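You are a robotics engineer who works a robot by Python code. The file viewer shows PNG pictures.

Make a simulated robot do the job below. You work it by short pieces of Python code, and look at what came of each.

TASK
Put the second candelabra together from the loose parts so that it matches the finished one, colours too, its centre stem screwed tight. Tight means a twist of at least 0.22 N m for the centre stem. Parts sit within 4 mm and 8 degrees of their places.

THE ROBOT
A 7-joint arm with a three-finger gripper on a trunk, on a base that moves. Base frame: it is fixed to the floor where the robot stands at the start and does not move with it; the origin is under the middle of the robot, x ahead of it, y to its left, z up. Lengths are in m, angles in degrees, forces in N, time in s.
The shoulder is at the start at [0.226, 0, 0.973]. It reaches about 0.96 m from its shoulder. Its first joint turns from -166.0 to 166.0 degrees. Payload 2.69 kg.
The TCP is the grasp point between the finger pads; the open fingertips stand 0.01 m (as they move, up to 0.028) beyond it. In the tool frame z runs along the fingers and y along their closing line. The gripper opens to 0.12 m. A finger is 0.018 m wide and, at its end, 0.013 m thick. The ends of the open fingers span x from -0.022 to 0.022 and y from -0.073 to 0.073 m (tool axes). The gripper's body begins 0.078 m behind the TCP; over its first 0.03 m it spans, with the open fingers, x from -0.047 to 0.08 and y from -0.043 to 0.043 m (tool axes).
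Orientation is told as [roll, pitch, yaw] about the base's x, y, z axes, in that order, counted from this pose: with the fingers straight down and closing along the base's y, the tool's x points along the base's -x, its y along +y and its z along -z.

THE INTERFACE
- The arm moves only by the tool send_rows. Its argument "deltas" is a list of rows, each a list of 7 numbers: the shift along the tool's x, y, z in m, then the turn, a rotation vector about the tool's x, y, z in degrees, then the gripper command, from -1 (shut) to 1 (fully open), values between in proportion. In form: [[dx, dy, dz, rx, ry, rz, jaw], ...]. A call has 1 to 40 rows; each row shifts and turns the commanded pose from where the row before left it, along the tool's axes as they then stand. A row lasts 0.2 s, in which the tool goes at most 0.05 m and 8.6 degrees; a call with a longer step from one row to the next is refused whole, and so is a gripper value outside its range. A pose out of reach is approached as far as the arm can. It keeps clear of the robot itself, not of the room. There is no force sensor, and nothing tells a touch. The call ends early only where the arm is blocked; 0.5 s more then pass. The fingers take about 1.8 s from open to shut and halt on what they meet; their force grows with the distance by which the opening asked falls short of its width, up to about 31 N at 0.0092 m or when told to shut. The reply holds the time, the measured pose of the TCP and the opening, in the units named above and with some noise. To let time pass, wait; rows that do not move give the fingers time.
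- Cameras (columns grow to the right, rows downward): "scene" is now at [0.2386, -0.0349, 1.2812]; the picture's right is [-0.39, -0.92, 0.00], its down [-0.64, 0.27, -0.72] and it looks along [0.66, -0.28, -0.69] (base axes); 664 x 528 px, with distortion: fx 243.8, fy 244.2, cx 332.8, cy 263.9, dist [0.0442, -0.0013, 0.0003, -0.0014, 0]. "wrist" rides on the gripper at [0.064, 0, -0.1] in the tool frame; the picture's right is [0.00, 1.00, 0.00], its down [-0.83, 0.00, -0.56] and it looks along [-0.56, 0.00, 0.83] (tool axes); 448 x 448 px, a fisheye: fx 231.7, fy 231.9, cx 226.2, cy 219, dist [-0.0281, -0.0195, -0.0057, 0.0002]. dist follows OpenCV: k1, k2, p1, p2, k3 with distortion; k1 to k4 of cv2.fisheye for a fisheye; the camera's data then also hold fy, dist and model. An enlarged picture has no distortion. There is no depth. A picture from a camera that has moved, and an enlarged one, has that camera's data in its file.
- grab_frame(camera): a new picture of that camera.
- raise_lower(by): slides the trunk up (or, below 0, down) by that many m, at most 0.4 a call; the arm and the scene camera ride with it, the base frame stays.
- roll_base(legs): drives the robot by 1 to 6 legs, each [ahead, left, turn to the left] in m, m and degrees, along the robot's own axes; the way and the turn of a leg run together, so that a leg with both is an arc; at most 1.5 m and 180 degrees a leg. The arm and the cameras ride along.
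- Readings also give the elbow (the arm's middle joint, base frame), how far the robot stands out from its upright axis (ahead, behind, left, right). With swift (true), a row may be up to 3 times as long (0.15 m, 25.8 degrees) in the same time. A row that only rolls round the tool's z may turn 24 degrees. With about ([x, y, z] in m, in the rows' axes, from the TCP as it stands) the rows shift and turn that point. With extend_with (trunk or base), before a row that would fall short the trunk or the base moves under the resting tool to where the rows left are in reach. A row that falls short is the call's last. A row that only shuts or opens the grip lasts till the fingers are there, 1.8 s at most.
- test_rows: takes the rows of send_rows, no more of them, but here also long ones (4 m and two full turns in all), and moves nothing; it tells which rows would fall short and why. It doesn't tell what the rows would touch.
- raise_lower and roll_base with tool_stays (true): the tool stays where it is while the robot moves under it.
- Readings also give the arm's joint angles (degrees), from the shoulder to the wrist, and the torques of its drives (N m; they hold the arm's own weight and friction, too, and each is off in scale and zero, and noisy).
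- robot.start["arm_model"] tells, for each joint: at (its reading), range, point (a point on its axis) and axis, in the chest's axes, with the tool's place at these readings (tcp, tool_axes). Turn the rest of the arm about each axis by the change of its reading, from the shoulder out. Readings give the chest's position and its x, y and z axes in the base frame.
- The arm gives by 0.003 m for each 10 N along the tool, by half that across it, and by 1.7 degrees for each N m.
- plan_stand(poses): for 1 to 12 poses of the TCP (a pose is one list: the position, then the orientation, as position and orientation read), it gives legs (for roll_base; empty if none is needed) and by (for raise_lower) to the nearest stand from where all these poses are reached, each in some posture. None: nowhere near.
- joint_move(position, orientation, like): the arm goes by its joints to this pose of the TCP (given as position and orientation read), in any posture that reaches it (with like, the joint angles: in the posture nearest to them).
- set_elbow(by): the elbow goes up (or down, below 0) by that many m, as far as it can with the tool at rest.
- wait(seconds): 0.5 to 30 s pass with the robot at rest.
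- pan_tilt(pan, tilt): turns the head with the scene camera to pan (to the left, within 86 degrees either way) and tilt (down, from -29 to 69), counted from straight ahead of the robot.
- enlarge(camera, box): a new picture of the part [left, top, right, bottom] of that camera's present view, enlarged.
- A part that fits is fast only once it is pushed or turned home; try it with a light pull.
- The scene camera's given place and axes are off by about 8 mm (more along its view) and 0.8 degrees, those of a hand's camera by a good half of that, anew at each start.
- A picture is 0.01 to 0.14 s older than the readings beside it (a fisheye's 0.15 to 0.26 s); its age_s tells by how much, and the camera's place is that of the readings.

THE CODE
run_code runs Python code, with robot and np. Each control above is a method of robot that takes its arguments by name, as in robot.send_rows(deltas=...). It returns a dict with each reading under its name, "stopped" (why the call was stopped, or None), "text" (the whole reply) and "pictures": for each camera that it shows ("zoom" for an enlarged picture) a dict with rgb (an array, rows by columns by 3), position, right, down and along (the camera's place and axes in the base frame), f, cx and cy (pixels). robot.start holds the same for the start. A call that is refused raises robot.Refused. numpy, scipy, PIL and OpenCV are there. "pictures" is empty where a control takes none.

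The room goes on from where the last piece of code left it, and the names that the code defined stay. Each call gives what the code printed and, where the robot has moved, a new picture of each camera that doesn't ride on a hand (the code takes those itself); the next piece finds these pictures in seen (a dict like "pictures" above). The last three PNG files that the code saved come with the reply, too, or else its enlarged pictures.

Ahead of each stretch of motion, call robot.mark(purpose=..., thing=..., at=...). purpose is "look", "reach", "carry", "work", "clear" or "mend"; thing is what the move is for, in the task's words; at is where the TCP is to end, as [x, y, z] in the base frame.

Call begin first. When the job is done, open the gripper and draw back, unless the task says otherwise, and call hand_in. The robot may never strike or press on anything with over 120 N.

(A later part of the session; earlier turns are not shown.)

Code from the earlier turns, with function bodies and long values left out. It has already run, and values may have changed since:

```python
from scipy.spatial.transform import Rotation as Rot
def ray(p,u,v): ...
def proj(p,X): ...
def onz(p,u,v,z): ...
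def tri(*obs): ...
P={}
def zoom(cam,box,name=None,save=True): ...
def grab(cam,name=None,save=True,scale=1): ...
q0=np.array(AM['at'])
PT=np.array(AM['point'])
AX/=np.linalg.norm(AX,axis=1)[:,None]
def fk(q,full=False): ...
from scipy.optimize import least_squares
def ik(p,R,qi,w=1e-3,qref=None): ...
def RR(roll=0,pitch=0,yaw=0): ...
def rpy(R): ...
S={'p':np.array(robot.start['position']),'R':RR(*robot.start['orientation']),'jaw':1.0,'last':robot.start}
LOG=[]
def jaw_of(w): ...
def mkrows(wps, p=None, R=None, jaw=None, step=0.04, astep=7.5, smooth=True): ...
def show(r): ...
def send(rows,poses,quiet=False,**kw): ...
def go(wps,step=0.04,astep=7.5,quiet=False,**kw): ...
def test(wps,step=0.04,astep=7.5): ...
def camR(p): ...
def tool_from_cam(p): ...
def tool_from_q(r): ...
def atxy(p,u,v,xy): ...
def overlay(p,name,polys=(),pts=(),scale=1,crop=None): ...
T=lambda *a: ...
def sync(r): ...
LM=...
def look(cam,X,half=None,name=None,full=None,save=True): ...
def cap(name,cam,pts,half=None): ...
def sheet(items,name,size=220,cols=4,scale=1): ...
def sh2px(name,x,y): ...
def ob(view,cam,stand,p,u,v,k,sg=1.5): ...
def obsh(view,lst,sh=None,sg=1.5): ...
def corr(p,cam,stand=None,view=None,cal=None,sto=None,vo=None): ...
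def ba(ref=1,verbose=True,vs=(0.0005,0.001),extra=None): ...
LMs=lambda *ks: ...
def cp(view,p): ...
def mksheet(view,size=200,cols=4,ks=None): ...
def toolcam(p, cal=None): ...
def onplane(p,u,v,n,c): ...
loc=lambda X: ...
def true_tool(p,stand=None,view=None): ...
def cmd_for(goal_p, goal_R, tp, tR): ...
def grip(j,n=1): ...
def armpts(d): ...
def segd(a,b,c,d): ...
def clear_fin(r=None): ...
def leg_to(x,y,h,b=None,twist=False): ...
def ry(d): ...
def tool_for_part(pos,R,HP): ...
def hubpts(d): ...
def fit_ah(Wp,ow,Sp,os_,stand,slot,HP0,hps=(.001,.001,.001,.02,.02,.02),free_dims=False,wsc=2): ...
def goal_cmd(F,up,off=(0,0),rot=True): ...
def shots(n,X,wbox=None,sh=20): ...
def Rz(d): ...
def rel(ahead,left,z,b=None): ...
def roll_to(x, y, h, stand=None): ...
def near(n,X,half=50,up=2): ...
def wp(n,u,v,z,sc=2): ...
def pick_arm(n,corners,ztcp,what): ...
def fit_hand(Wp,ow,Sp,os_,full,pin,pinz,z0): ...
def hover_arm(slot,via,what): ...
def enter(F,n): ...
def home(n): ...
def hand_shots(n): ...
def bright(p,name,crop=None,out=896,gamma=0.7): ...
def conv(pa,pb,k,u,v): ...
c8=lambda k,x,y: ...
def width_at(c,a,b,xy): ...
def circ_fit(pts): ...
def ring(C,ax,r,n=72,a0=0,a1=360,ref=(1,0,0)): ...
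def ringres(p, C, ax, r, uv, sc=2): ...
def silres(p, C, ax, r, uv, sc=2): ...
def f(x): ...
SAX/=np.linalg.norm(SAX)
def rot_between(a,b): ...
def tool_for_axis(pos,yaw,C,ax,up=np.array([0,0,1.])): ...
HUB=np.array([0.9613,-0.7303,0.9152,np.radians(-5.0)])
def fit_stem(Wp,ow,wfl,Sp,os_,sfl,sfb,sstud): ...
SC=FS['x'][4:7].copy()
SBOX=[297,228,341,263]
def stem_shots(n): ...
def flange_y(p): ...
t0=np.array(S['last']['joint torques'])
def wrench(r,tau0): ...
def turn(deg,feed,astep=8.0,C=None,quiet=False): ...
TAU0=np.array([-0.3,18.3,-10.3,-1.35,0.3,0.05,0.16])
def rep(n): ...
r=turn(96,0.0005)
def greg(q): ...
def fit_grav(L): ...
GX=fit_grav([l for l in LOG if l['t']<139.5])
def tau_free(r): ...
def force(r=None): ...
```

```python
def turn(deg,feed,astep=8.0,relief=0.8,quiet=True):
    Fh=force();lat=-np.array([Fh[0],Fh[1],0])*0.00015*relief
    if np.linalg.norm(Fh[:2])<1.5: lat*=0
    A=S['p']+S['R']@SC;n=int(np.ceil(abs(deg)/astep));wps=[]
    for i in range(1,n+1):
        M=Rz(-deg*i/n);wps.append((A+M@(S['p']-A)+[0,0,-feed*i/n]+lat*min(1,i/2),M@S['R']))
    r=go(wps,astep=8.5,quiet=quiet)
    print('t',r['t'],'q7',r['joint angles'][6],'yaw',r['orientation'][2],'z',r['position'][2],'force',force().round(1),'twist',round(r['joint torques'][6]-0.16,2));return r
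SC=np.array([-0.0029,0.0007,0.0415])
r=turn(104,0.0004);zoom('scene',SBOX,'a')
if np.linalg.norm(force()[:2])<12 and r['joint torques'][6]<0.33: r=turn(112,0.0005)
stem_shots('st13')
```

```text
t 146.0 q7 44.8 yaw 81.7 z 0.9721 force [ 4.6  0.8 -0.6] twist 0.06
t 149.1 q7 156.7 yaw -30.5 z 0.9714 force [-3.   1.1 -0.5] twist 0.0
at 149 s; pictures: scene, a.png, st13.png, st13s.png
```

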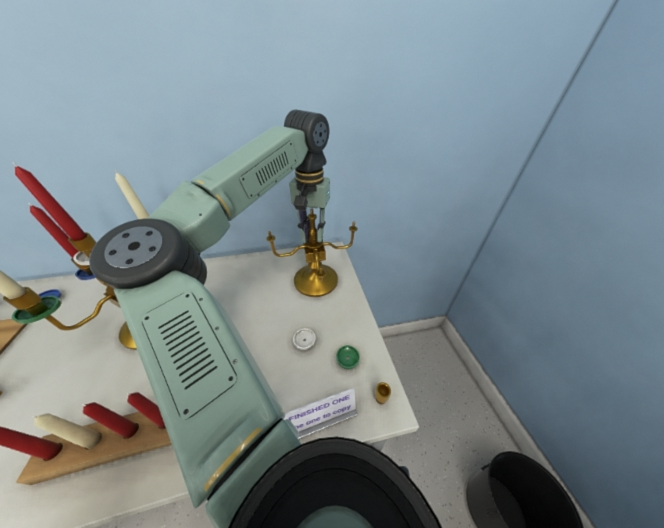

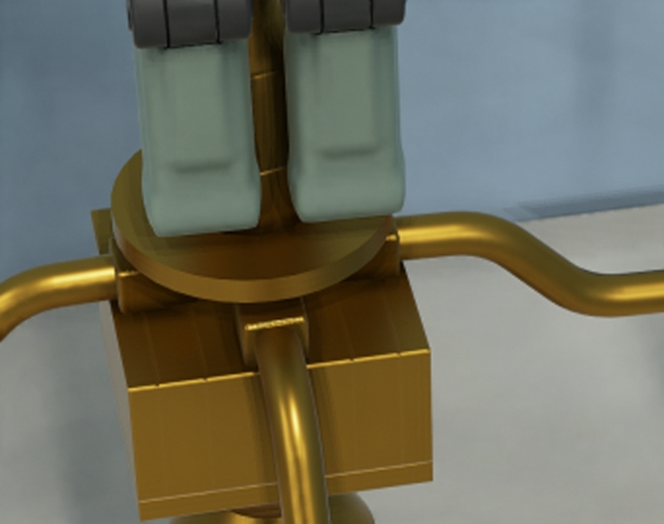

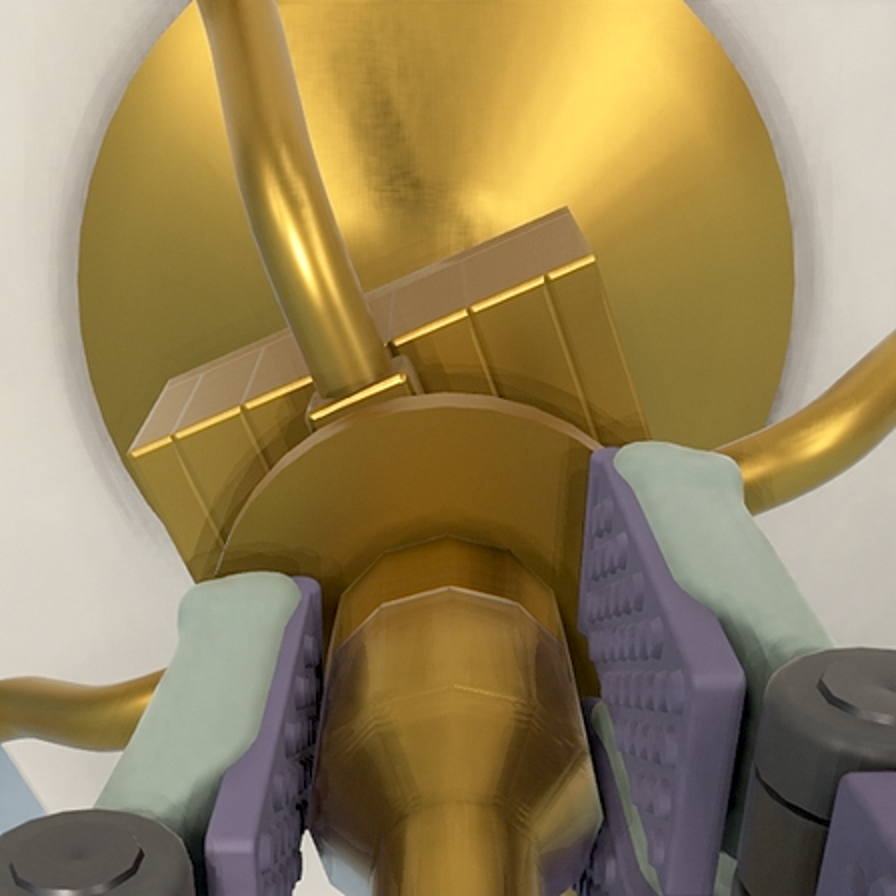

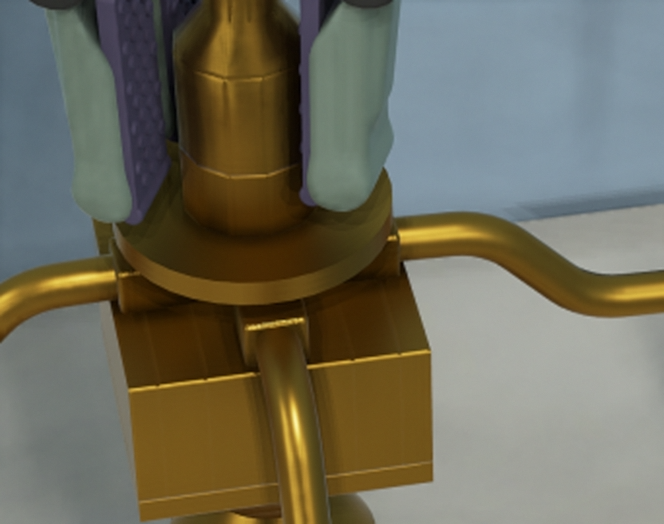

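```python
def roll_back(deg,jaw=None):
    n=int(np.ceil(abs(deg)/21));j=S['jaw'] if jaw is None else jaw
    r=robot.send_rows(deltas=[[0,0,0,0,0,-deg/n,j]]*n);S['R']=S['R']@Rot.from_rotvec([0,0,-np.radians(deg)]).as_matrix();S['jaw']=j;S['last']=r;LOG.append({a:b for a,b in r.items() if a!='pictures'});show(r);return r
grip(jaw_of(0.040))
# put the tool's own axis on the stem's axis, then roll back
A=S['p']+S['R']@SC;Rn=S['R']@rot_between(np.array([0,0,-1.]),SAX)
go([(A-Rn@[0,0,SC[2]],Rn)],quiet=True)
r=roll_back(312)
stem_shots('st14');print(true_tool(P['st14'],None)[0],rpy(true_tool(P['st14'],None)[1]))
```

```text
t 149.6 pos [0.9582, -0.7283, 0.9713] ori [-0.1, 0.6, -30.3] w 0.0404 stopped None
   q [-59.3, 103.7, 78.4, 81.0, 77.7, 103.8, 156.6] tau [-0.38, 18.32, -9.44, 0.09, 0.29, 0.02, 0.11] base [0.2119, -0.5008, -29.0] chest z 1.0237
t 153.6 pos [0.9605, -0.7297, 0.9694] ori [0.2, 0.2, -78.1] w 0.0404 stopped None
   q [-60.3, 113.3, 89.5, 81.0, 67.2, 94.0, -152.6] tau [0.11, 17.57, -8.92, -2.11, 0.26, 0.1, 0.18] base [0.212, -0.5009, -29.0] chest z 1.0234
[ 0.9619 -0.7296  0.9688] [  0.1442   0.1244 -77.8616]
at 154 s; pictures: scene, st14.png, st14s.png
```

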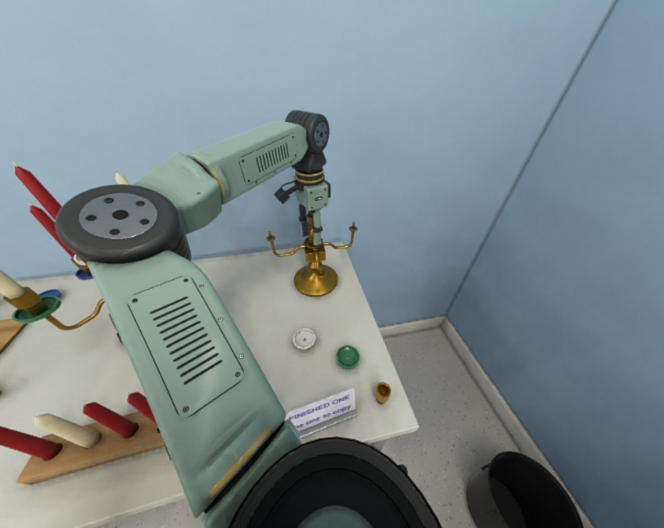

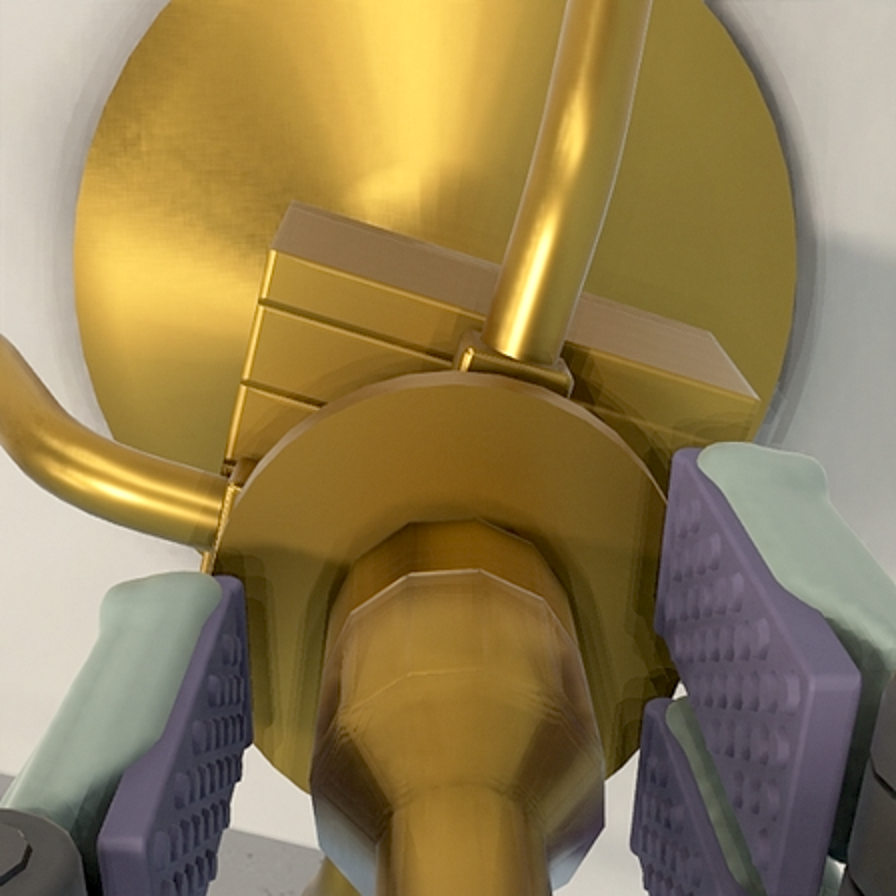

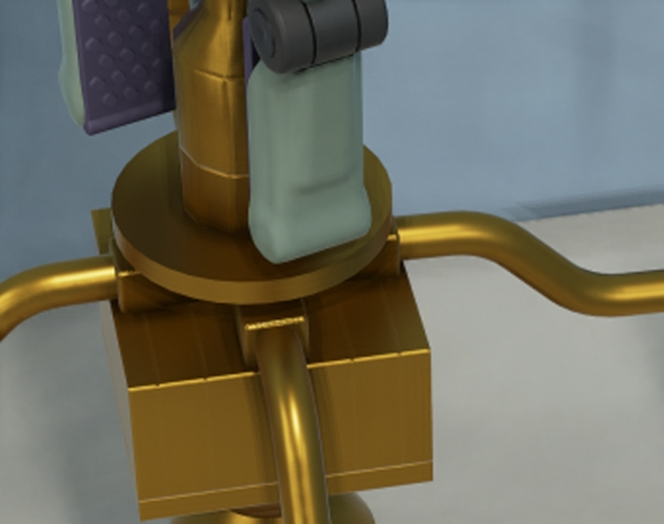

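```python
def stem_in_tool(n,fl,z):
    t=toolcam(P[n]);ax=np.array([0,0,-1.])
    s=least_squares(lambda x:np.array(ringres(t,np.array([x[0],x[1],z-0.005]),ax,0.0256,fl)),[0,0],x_scale=1e-3);print(s.x*1e3,s.fun.round(1));return np.array([*s.x,z])
c=stem_in_tool('st14',[(460,382),(530,392),(600,426),(650,480),(400,388),(330,416),(275,463),(232,530),(262,745),(300,787),(625,775),(665,715)],0.0405)
SC=c.copy();SC[1]=0.0008
r=grip(-1);print(force())
for dg in (104,104,104):
    r=turn(dg,0.00043)
    if np.linalg.norm(force()[:2])>12 or r['joint torques'][6]>0.33: break
stem_shots('st15')
```

```text
[-0.2562  1.397 ] [ 1.3  1.3  0.7 -1.8  1.6  1.2 -0.3 -0.6  0.7  2.8  4.4  0.3]
t 154.5 pos [0.9603, -0.7298, 0.9694] ori [-0.1, -0.1, -78.1] w 0.0259 stopped None
   q [-60.4, 113.2, 89.4, 80.9, 67.0, 94.0, -152.5] tau [-0.06, 17.59, -9.44, -1.96, 0.39, -0.11, 0.18] base [0.212, -0.5008, -29.0] chest z 1.0234
[ 0.6832 -0.2522 -0.236 ]
t 157.5 q7 -50.4 yaw 177.7 z 0.969 force [ 1.4 -0.2  3. ] twist 0.01
t 160.4 q7 52.9 yaw 73.5 z 0.9699 force [ 5.4 -0.2  6. ] twist 0.06
t 163.5 q7 156.9 yaw -30.7 z 0.9694 force [-2.6 -1.8  4.5] twist 0.05
at 163 s; pictures: scene, st15.png, st15s.png
```

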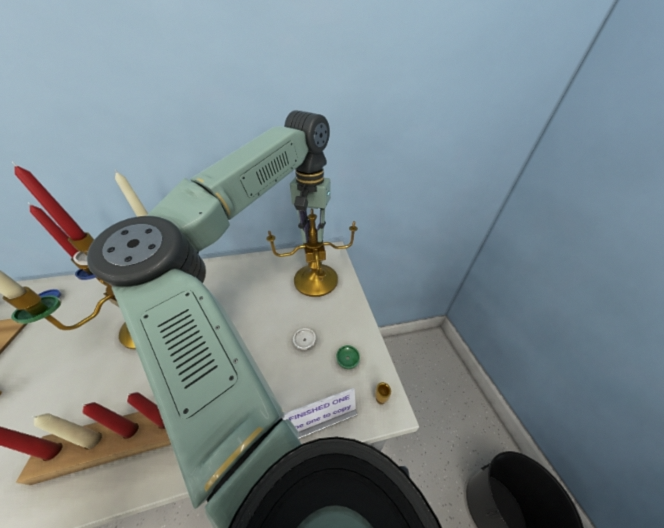

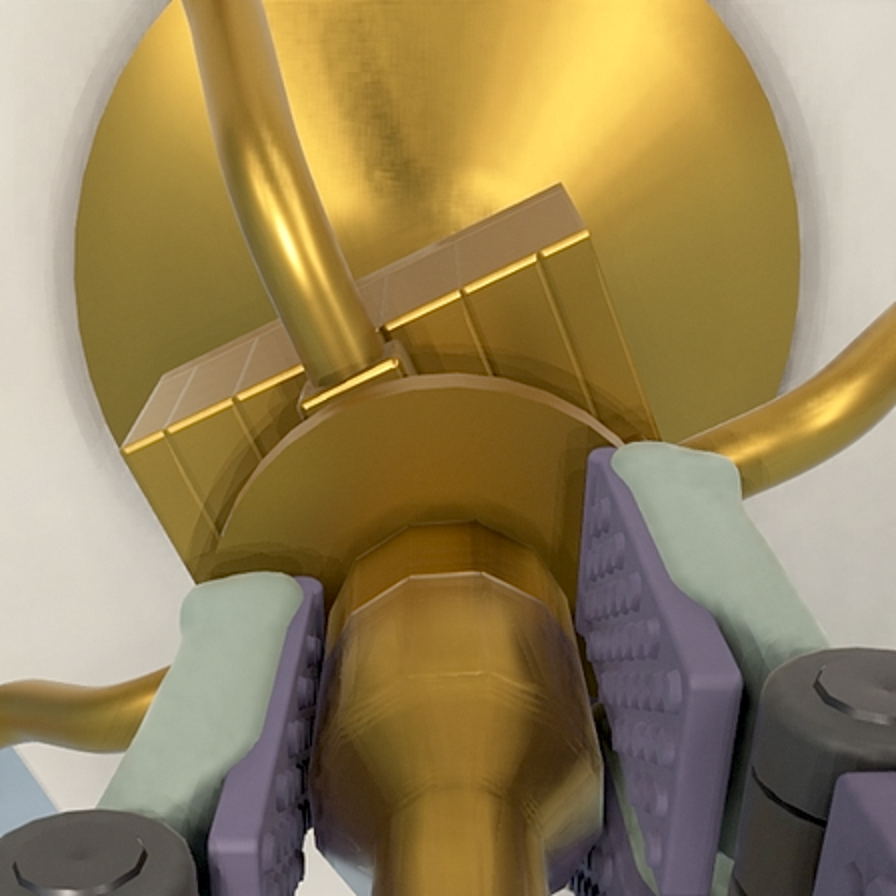

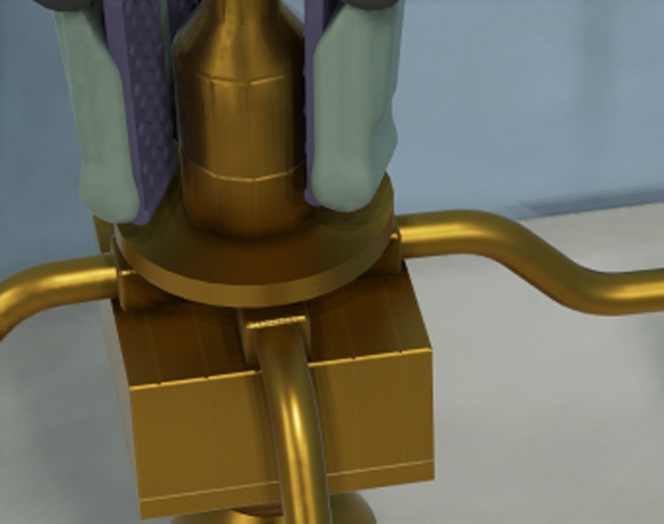

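```python
def regrip():
    grip(jaw_of(0.038));roll_back(312);r=grip(-1);print(force().round(1))
regrip()
for dg in (104,104,104):
    r=turn(dg,0.0007)
    if np.linalg.norm(force()[:2])>12 or r['joint torques'][6]>0.33: break
stem_shots('st16')
```

```text
t 164.2 pos [0.96, -0.731, 0.9718] ori [0.0, -0.1, -30.4] w 0.038 stopped None
   q [-59.4, 104.6, 79.3, 81.2, 76.9, 102.4, 156.7] tau [-0.29, 17.34, -9.57, -0.45, 0.28, 0.09, 0.1] base [0.212, -0.5009, -29.0] chest z 1.0234
t 167.6 pos [0.9598, -0.7307, 0.9691] ori [0.1, 0.1, -78.4] w 0.038 stopped None
   q [-60.3, 114.5, 91.1, 81.2, 65.8, 92.7, -152.2] tau [-0.54, 17.2, -9.1, -1.81, 0.21, -0.03, 0.12] base [0.212, -0.5009, -29.0] chest z 1.0238
t 168.6 pos [0.9601, -0.7306, 0.969] ori [0.1, 0.0, -78.3] w 0.0249 stopped None
   q [-60.3, 114.5, 91.1, 81.2, 65.8, 92.6, -152.2] tau [-0.14, 17.15, -9.37, -1.42, 0.04, 0.23, 0.16] base [0.212, -0.5008, -29.0] chest z 1.0238
[-1.5 -0.1 -0.6]
t 171.7 q7 -49.9 yaw 177.3 z 0.9705 force [ 3.1 -0.6  2.1] twist 0.04
t 174.6 q7 52.7 yaw 73.7 z 0.9688 force [-0.7 -5.   0.1] twist 0.02
t 177.5 q7 156.3 yaw -30.2 z 0.9695 force [-3.1 -2.2 -4.6] twist 0.03
at 177 s; pictures: scene, st16.png, st16s.png
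```

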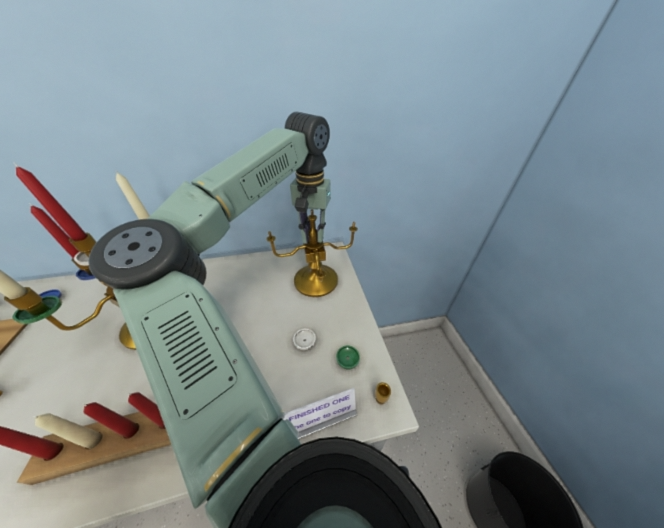

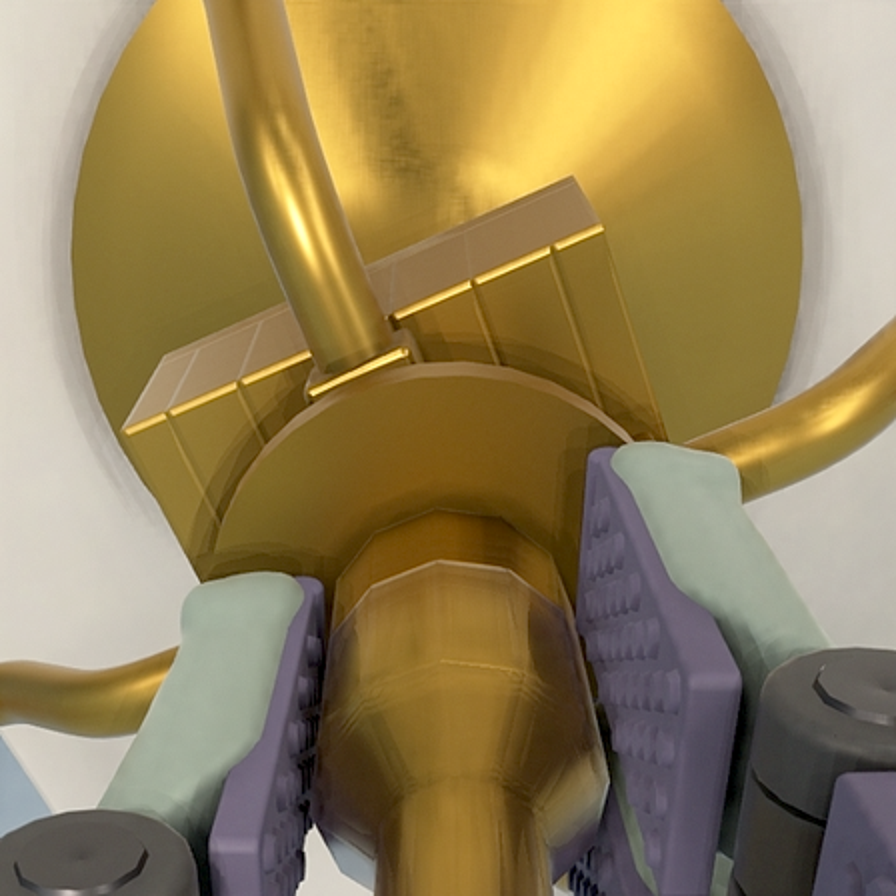

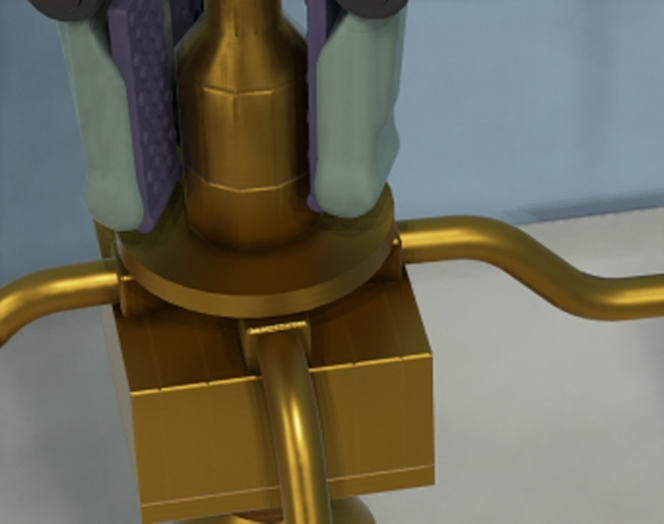

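```python
regrip()
for dg in (96,48,40,32,32,32,32):
    r=turn(dg,0.0015*dg/360)
    if np.linalg.norm(force()[:2])>12 or r['joint torques'][6]>0.29: break
stem_shots('st17')
```

```text
t 178.1 pos [0.9591, -0.7319, 0.9661] ori [0.0, -0.1, -30.3] w 0.0376 stopped None
   q [-59.4, 103.5, 78.9, 81.6, 77.9, 102.6, 156.3] tau [-0.35, 17.29, -9.66, -0.33, 0.27, 0.15, 0.09] base [0.2119, -0.5009, -29.1] chest z 1.0259
t 181.5 pos [0.9599, -0.732, 0.9685] ori [0.3, 0.1, -78.2] w 0.0376 stopped None
   q [-60.2, 113.5, 89.9, 81.2, 67.0, 93.6, -152.9] tau [0.12, 17.43, -8.95, -2.11, 0.24, 0.15, 0.16] base [0.212, -0.5008, -29.0] chest z 1.0218
t 182.4 pos [0.9607, -0.7308, 0.9673] ori [0.3, 0.1, -78.5] w 0.0254 stopped None
   q [-60.2, 113.5, 89.8, 81.2, 67.1, 93.6, -152.5] tau [0.18, 17.0, -9.26, -1.53, -0.16, 0.46, 0.18] base [0.212, -0.5008, -29.0] chest z 1.0218
[-2.5  0.1 -0.6]
t 185.2 q7 -58.5 yaw -174.3 z 0.9665 force [ 2.7 -1.  -0.8] twist 0.05
t 186.7 q7 -10.9 yaw 137.6 z 0.9664 force [ 0.7 -0.7 -0.5] twist 0.01
t 188.0 q7 29.0 yaw 97.5 z 0.9668 force [-0.7 -2.7 -0.3] twist -0.01
t 189.1 q7 61.0 yaw 65.9 z 0.9667 force [ 1.2 -3.6  1.5] twist 0.03
t 190.2 q7 92.8 yaw 33.6 z 0.9666 force [ 0.4 -1.3 -0.7] twist 0.04
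t 191.3 q7 124.6 yaw 1.6 z 0.9657 force [-4.1 -0.2  1.4] twist 0.04
t 192.9 q7 156.6 yaw -30.4 z 0.9656 force [-3.1  1.2  5. ] twist -0.1
at 193 s; pictures: scene, st17.png, st17s.png
```

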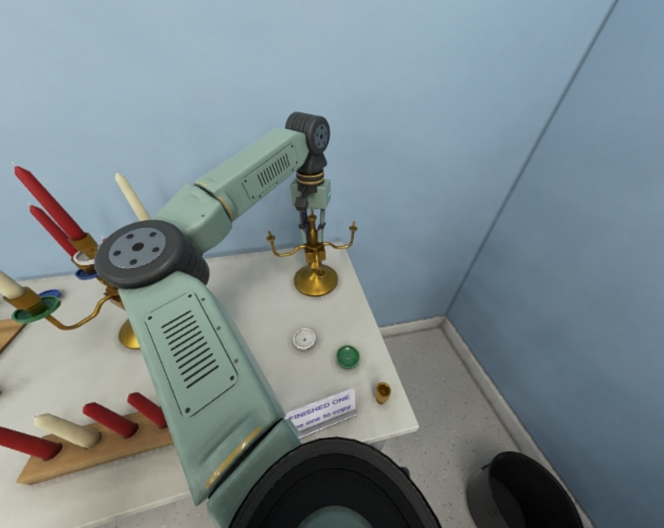

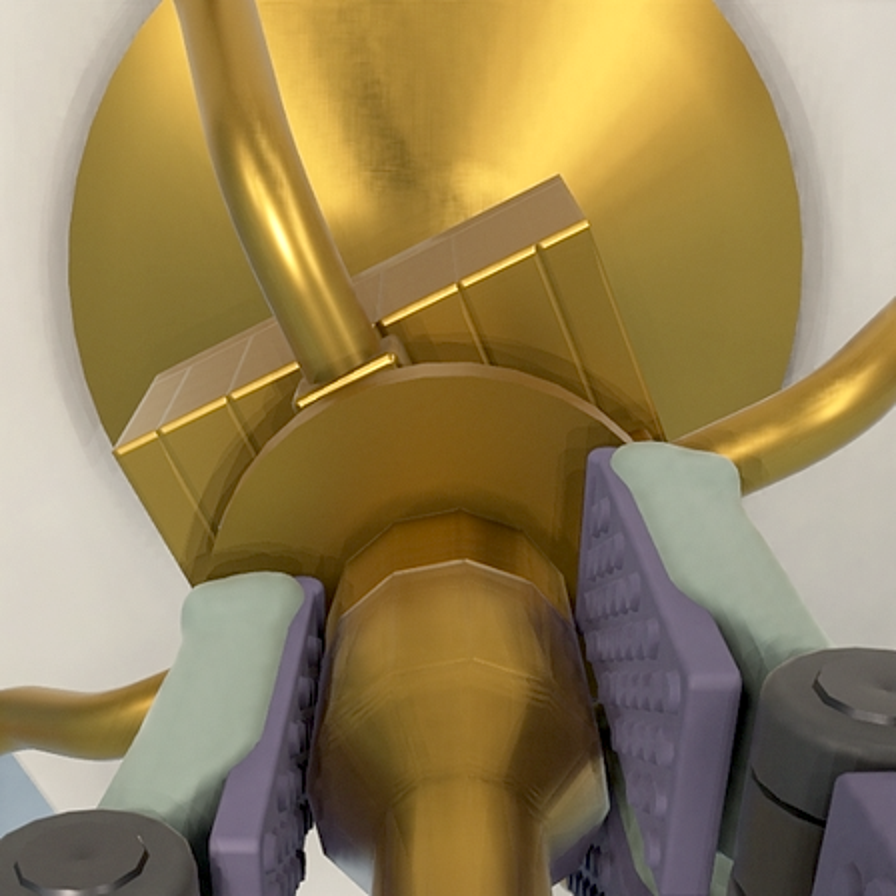

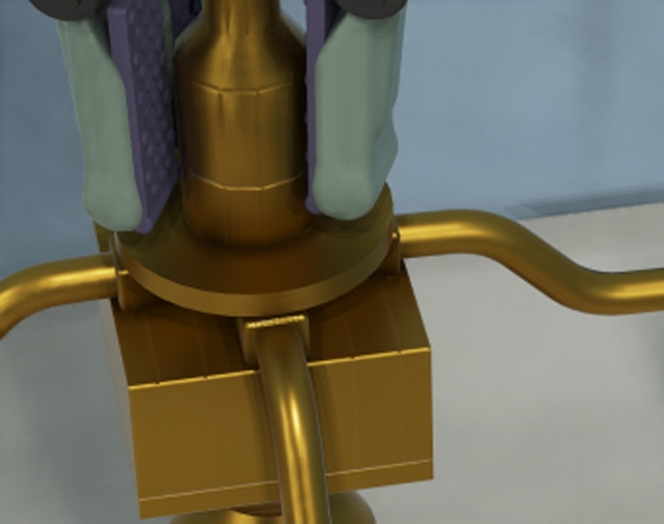

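```python
regrip()
def t7(): return S['last']['joint torques'][6]-0.16
for dg in (24,16,16,16,16,16,16,16,16):
    r=turn(dg,0.0015*dg/360)
    if np.linalg.norm(force()[:2])>12 or t7()>0.12: break
stem_shots('st18')
```

```text
t 194.3 pos [0.9598, -0.7312, 0.9676] ori [0.2, 0.2, -30.4] w 0.0377 stopped None
   q [-59.0, 103.2, 78.3, 81.1, 78.5, 103.5, 156.5] tau [-0.6, 17.64, -9.39, 0.21, 0.33, 0.01, 0.13] base [0.212, -0.5008, -29.0] chest z 1.0235
t 197.8 pos [0.9598, -0.7298, 0.9676] ori [0.2, 0.4, -78.1] w 0.0377 stopped None
   q [-60.2, 115.3, 92.0, 81.2, 65.0, 92.3, -152.1] tau [-0.08, 17.29, -9.01, -2.37, 0.24, 0.14, 0.16] base [0.212, -0.5008, -29.0] chest z 1.0224
t 198.7 pos [0.9601, -0.7304, 0.9674] ori [0.2, 0.4, -78.0] w 0.0254 stopped None
   q [-60.0, 115.2, 92.1, 80.9, 65.0, 92.3, -152.1] tau [-0.12, 17.08, -8.89, -2.33, 0.17, 0.27, 0.22] base [0.212, -0.5008, -29.0] chest z 1.0224
[-0.9  0.4 -0.8]
t 199.7 q7 -128.9 yaw -102.0 z 0.9673 force [-2.6  1.3 -3.1] twist 0.03
t 200.4 q7 -113.2 yaw -118.3 z 0.9673 force [-2.8  1.4 -3.2] twist 0.02
t 201.1 q7 -97.5 yaw -134.3 z 0.9672 force [-1.1  0.3 -2.9] twist 0.0
t 201.8 q7 -81.9 yaw -150.2 z 0.9671 force [-0.7  0.7 -2.9] twist 0.05
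t 202.5 q7 -65.9 yaw -166.4 z 0.9671 force [ 2.2  1.1 -3.2] twist 0.03
t 203.2 q7 -50.2 yaw 177.7 z 0.967 force [ 2.8 -1.  -0.6] twist 0.02
t 203.9 q7 -34.5 yaw 161.8 z 0.9677 force [ 2.5 -2.7 -1. ] twist 0.04
t 204.6 q7 -18.6 yaw 145.6 z 0.9676 force [-0.   1.7 -2.9] twist 0.05
t 205.3 q7 -3.1 yaw 129.8 z 0.9676 force [-0.6  1.3 -3.7] twist 0.07
at 205 s; pictures: scene, st18.png, st18s.png
```

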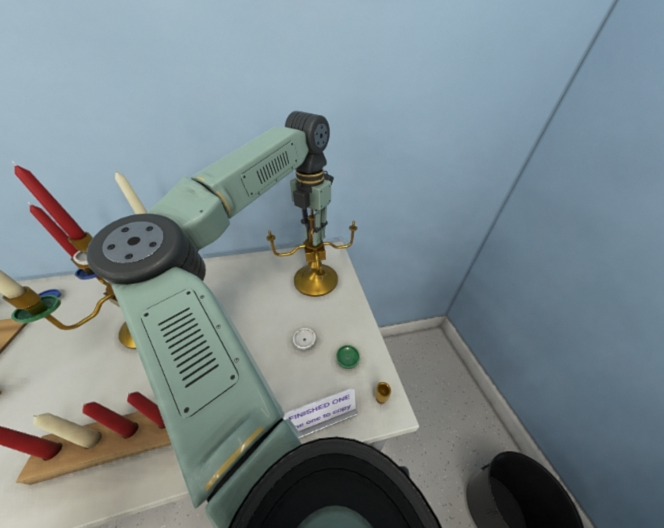

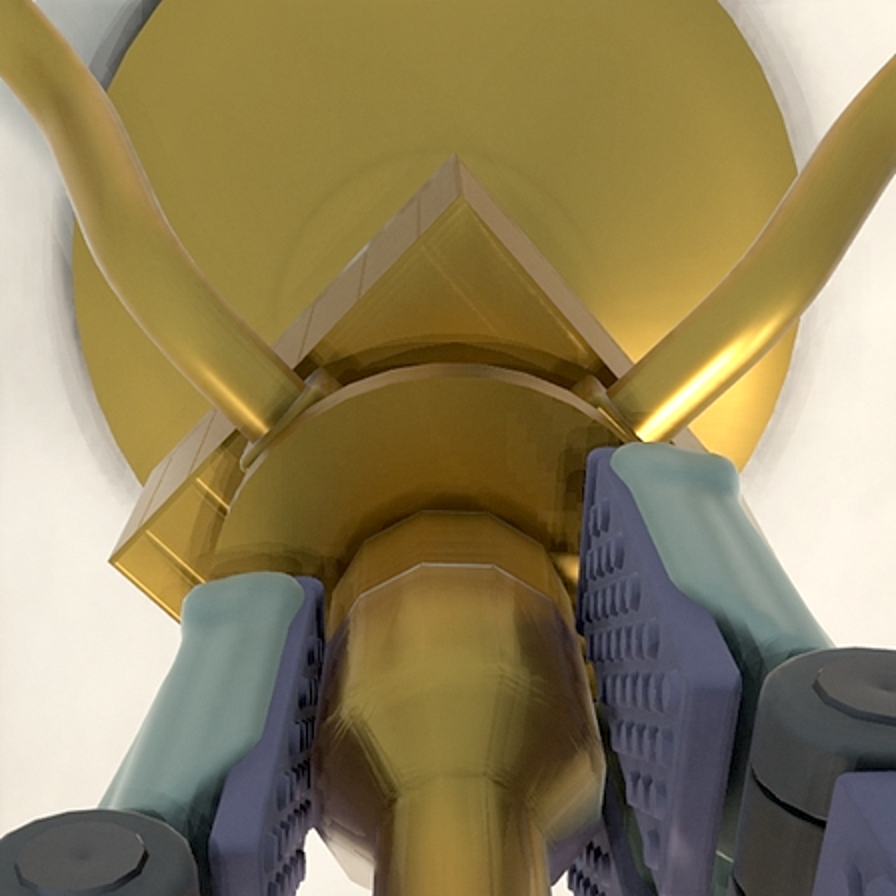

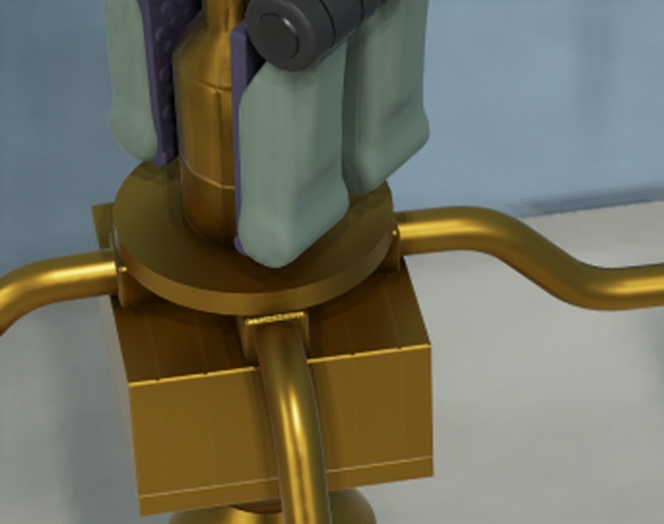

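```python
for dg in (16,)*9:
    r=turn(dg,0.001*dg/360)
    if np.linalg.norm(force()[:2])>12 or t7()>0.12: break
stem_shots('st19')
```

```text
t 206.2 q7 12.7 yaw 113.9 z 0.9675 force [ 1.4 -0.7 -0.6] twist 0.1
t 207.0 q7 28.9 yaw 97.9 z 0.9675 force [-0.6 -1.9 -1. ] twist 0.08
t 207.7 q7 44.7 yaw 81.9 z 0.9674 force [-0.3 -3.1 -2.1] twist 0.08
t 208.4 q7 60.7 yaw 65.7 z 0.9673 force [-0.1 -1.2 -0.3] twist 0.07
t 209.1 q7 77.0 yaw 49.8 z 0.9673 force [-0.3 -1.7  2. ] twist 0.07
t 210.0 q7 92.9 yaw 33.7 z 0.9667 force [ 0.4 -0.1  2.6] twist 0.06
t 210.8 q7 108.5 yaw 17.9 z 0.9667 force [ 1.  -0.8  0.2] twist 0.06
t 211.7 q7 124.4 yaw 2.0 z 0.9666 force [ 0.2 -0.2 -0.1] twist 0.39
at 212 s; pictures: scene, st19.png, st19s.png
```

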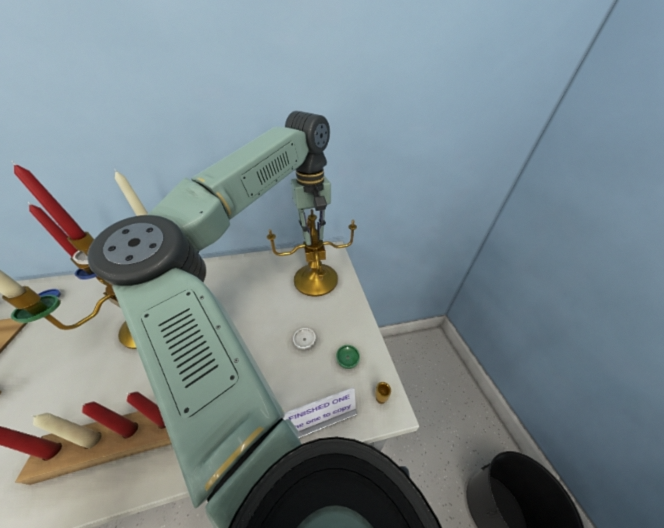

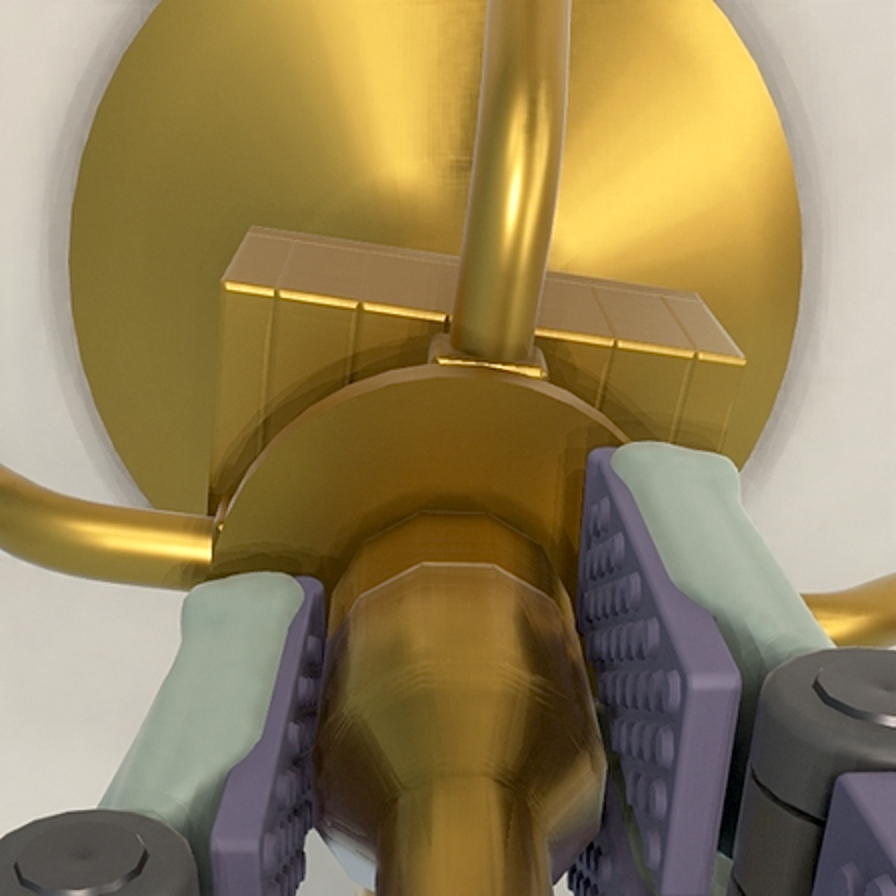

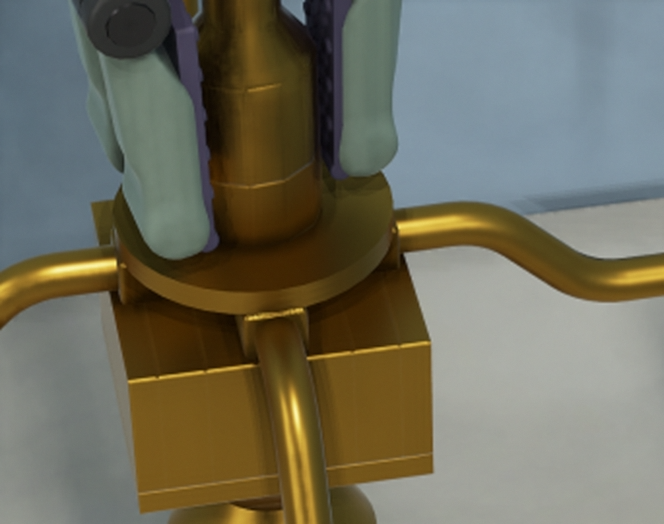

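```python
for i in range(3):
    r=robot.wait(seconds=0.5);S['last']=r;print(r['joint torques'],r['joint angles'][6],r['orientation'],round(t7(),2))
```

```text
[0.23, 17.73, -9.64, -0.16, 0.29, 0.02, 0.48] 124.5 [0.1, 0.0, 2.0] 0.32
[-0.25, 17.56, -9.92, 0.12, 0.25, -0.13, 0.43] 124.6 [0.1, 0.1, 1.9] 0.27
[0.01, 17.94, -9.63, 0.01, 0.31, -0.02, 0.34] 124.6 [0.1, 0.1, 1.9] 0.18
at 213 s; pictures: scene
```

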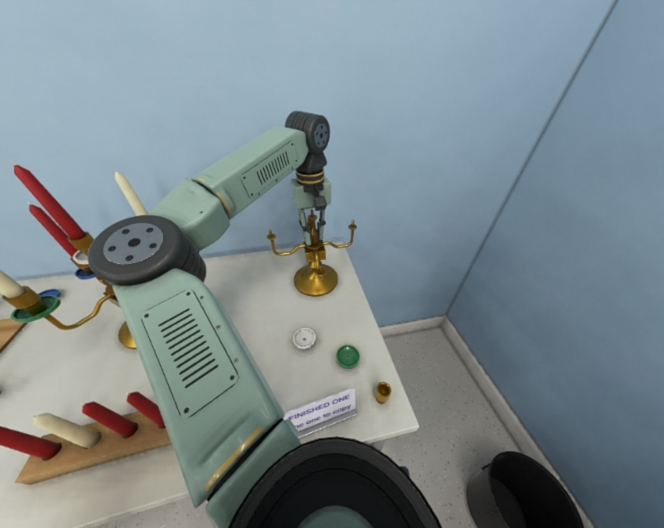

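```python
r=turn(5,0.0,astep=2.5,relief=0)
for i in range(2):
    r=robot.wait(seconds=0.5);S['last']=r;print(r['joint torques'],r['joint angles'][6],r['orientation'],round(t7(),2))
stem_shots('st20')
```

```text
t 213.8 q7 129.0 yaw -2.5 z 0.9666 force [ 0.4 -0.2 -0.1] twist 0.35
[0.01, 17.86, -9.75, -0.08, 0.36, -0.13, 0.49] 129.2 [0.0, 0.0, -2.6] 0.33
[-0.12, 17.8, -9.85, -0.02, 0.36, -0.18, 0.42] 129.3 [0.0, 0.0, -2.7] 0.26
at 215 s; pictures: scene, st20.png, st20s.png
```

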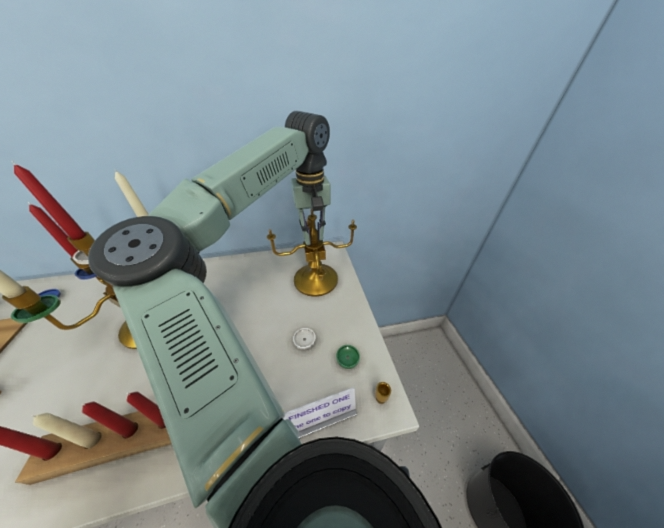

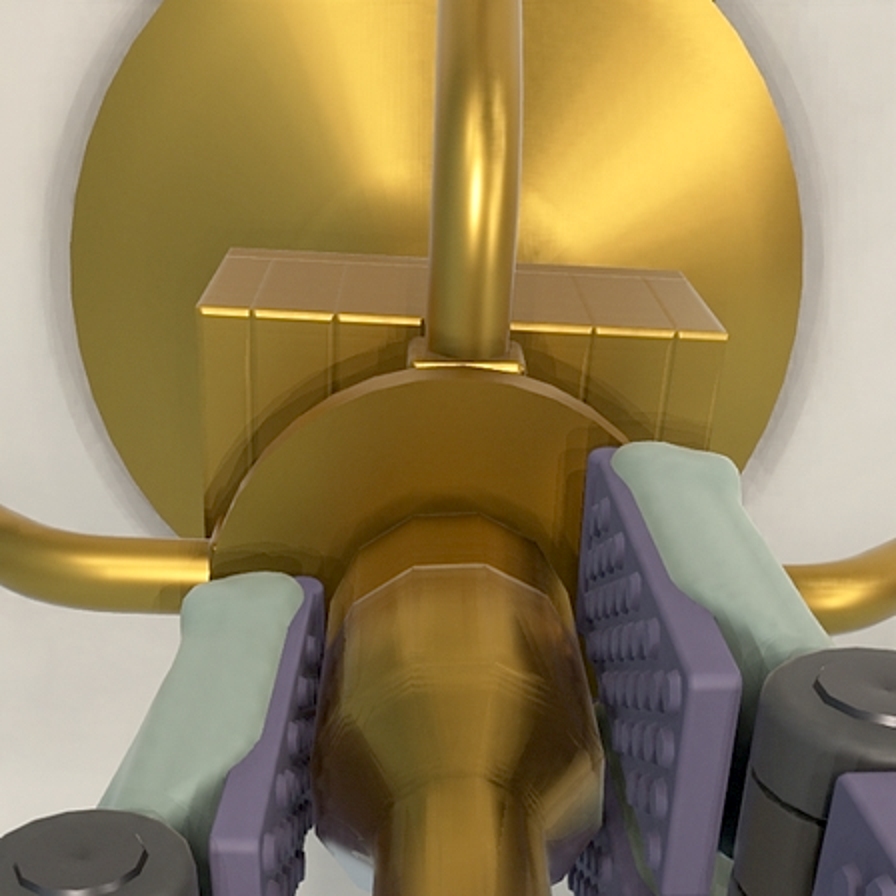

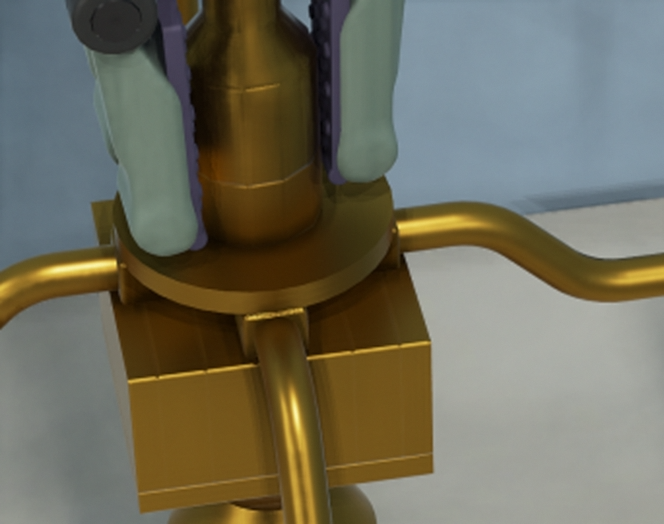

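```python
print(rpy(S['R']))
robot.mark(purpose='clear',thing='centre stem',at=list(map(float,S['p']+[0,0,0.11])))
grip(jaw_of(0.042))
r=go([(S['p']+[0,0,0.05],None,None,0.025),(S['p']+[0,0,0.105],RR(0,0,15),jaw_of(0.06),0.028)],astep=8.4)
hy=HUB[3];E1=np.array([np.cos(hy),np.sin(hy),0]);E2=np.cross([0,0,1],E1)
LM.update(pC=HUB[:3]+[0,0,0.116],pN=HUB[:3]-0.1091*E1+[0,0,0.0235],pF=HUB[:3]+0.1091*E1+[0,0,0.0235],pL=HUB[:3]+0.1091*E2+[0,0,0.0715],pR=HUB[:3]-0.1091*E2+[0,0,0.0715])
PINS=['pC','pN','pF','pL','pR'];HC=['Hnl','Hnr','Hfl','Hfr']
cap('w20','wrist',LMs(*PINS,*HC,'white'));cap('s20','scene',LMs(*PINS,'Hnl','Hnr','white'),half=30)
mksheet('w20',size=200,cols=4);mksheet('s20',size=200,cols=4);grab('wrist','w20',scale=2)
```

```text
[ 0.1345  0.0869 -3.3156]
t 215.5 pos [0.9603, -0.7309, 0.9666] ori [0.0, 0.0, -3.4] w 0.0417 stopped None
   q [-59.3, 104.4, 79.6, 81.0, 77.2, 102.3, 129.8] tau [-0.23, 17.64, -9.51, -0.19, 0.28, 0.1, 0.19] base [0.212, -0.5008, -29.0] chest z 1.0224
t 217.0 pos [0.9623, -0.73, 1.0727] ori [0.2, -0.1, 15.2] w 0.0599 stopped None
   q [-55.3, 113.7, 76.7, 68.9, 71.7, 110.1, 116.0] tau [-0.95, 17.44, -8.6, -0.48, 0.16, 0.02, 0.19] base [0.212, -0.5008, -29.0] chest z 1.0223
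   err mm [1.5081 2.2145 4.5481] deg [ 0.2191 -0.0444  0.2002]
at 217 s; pictures: scene, w20s.png, s20s.png, w20.png
```

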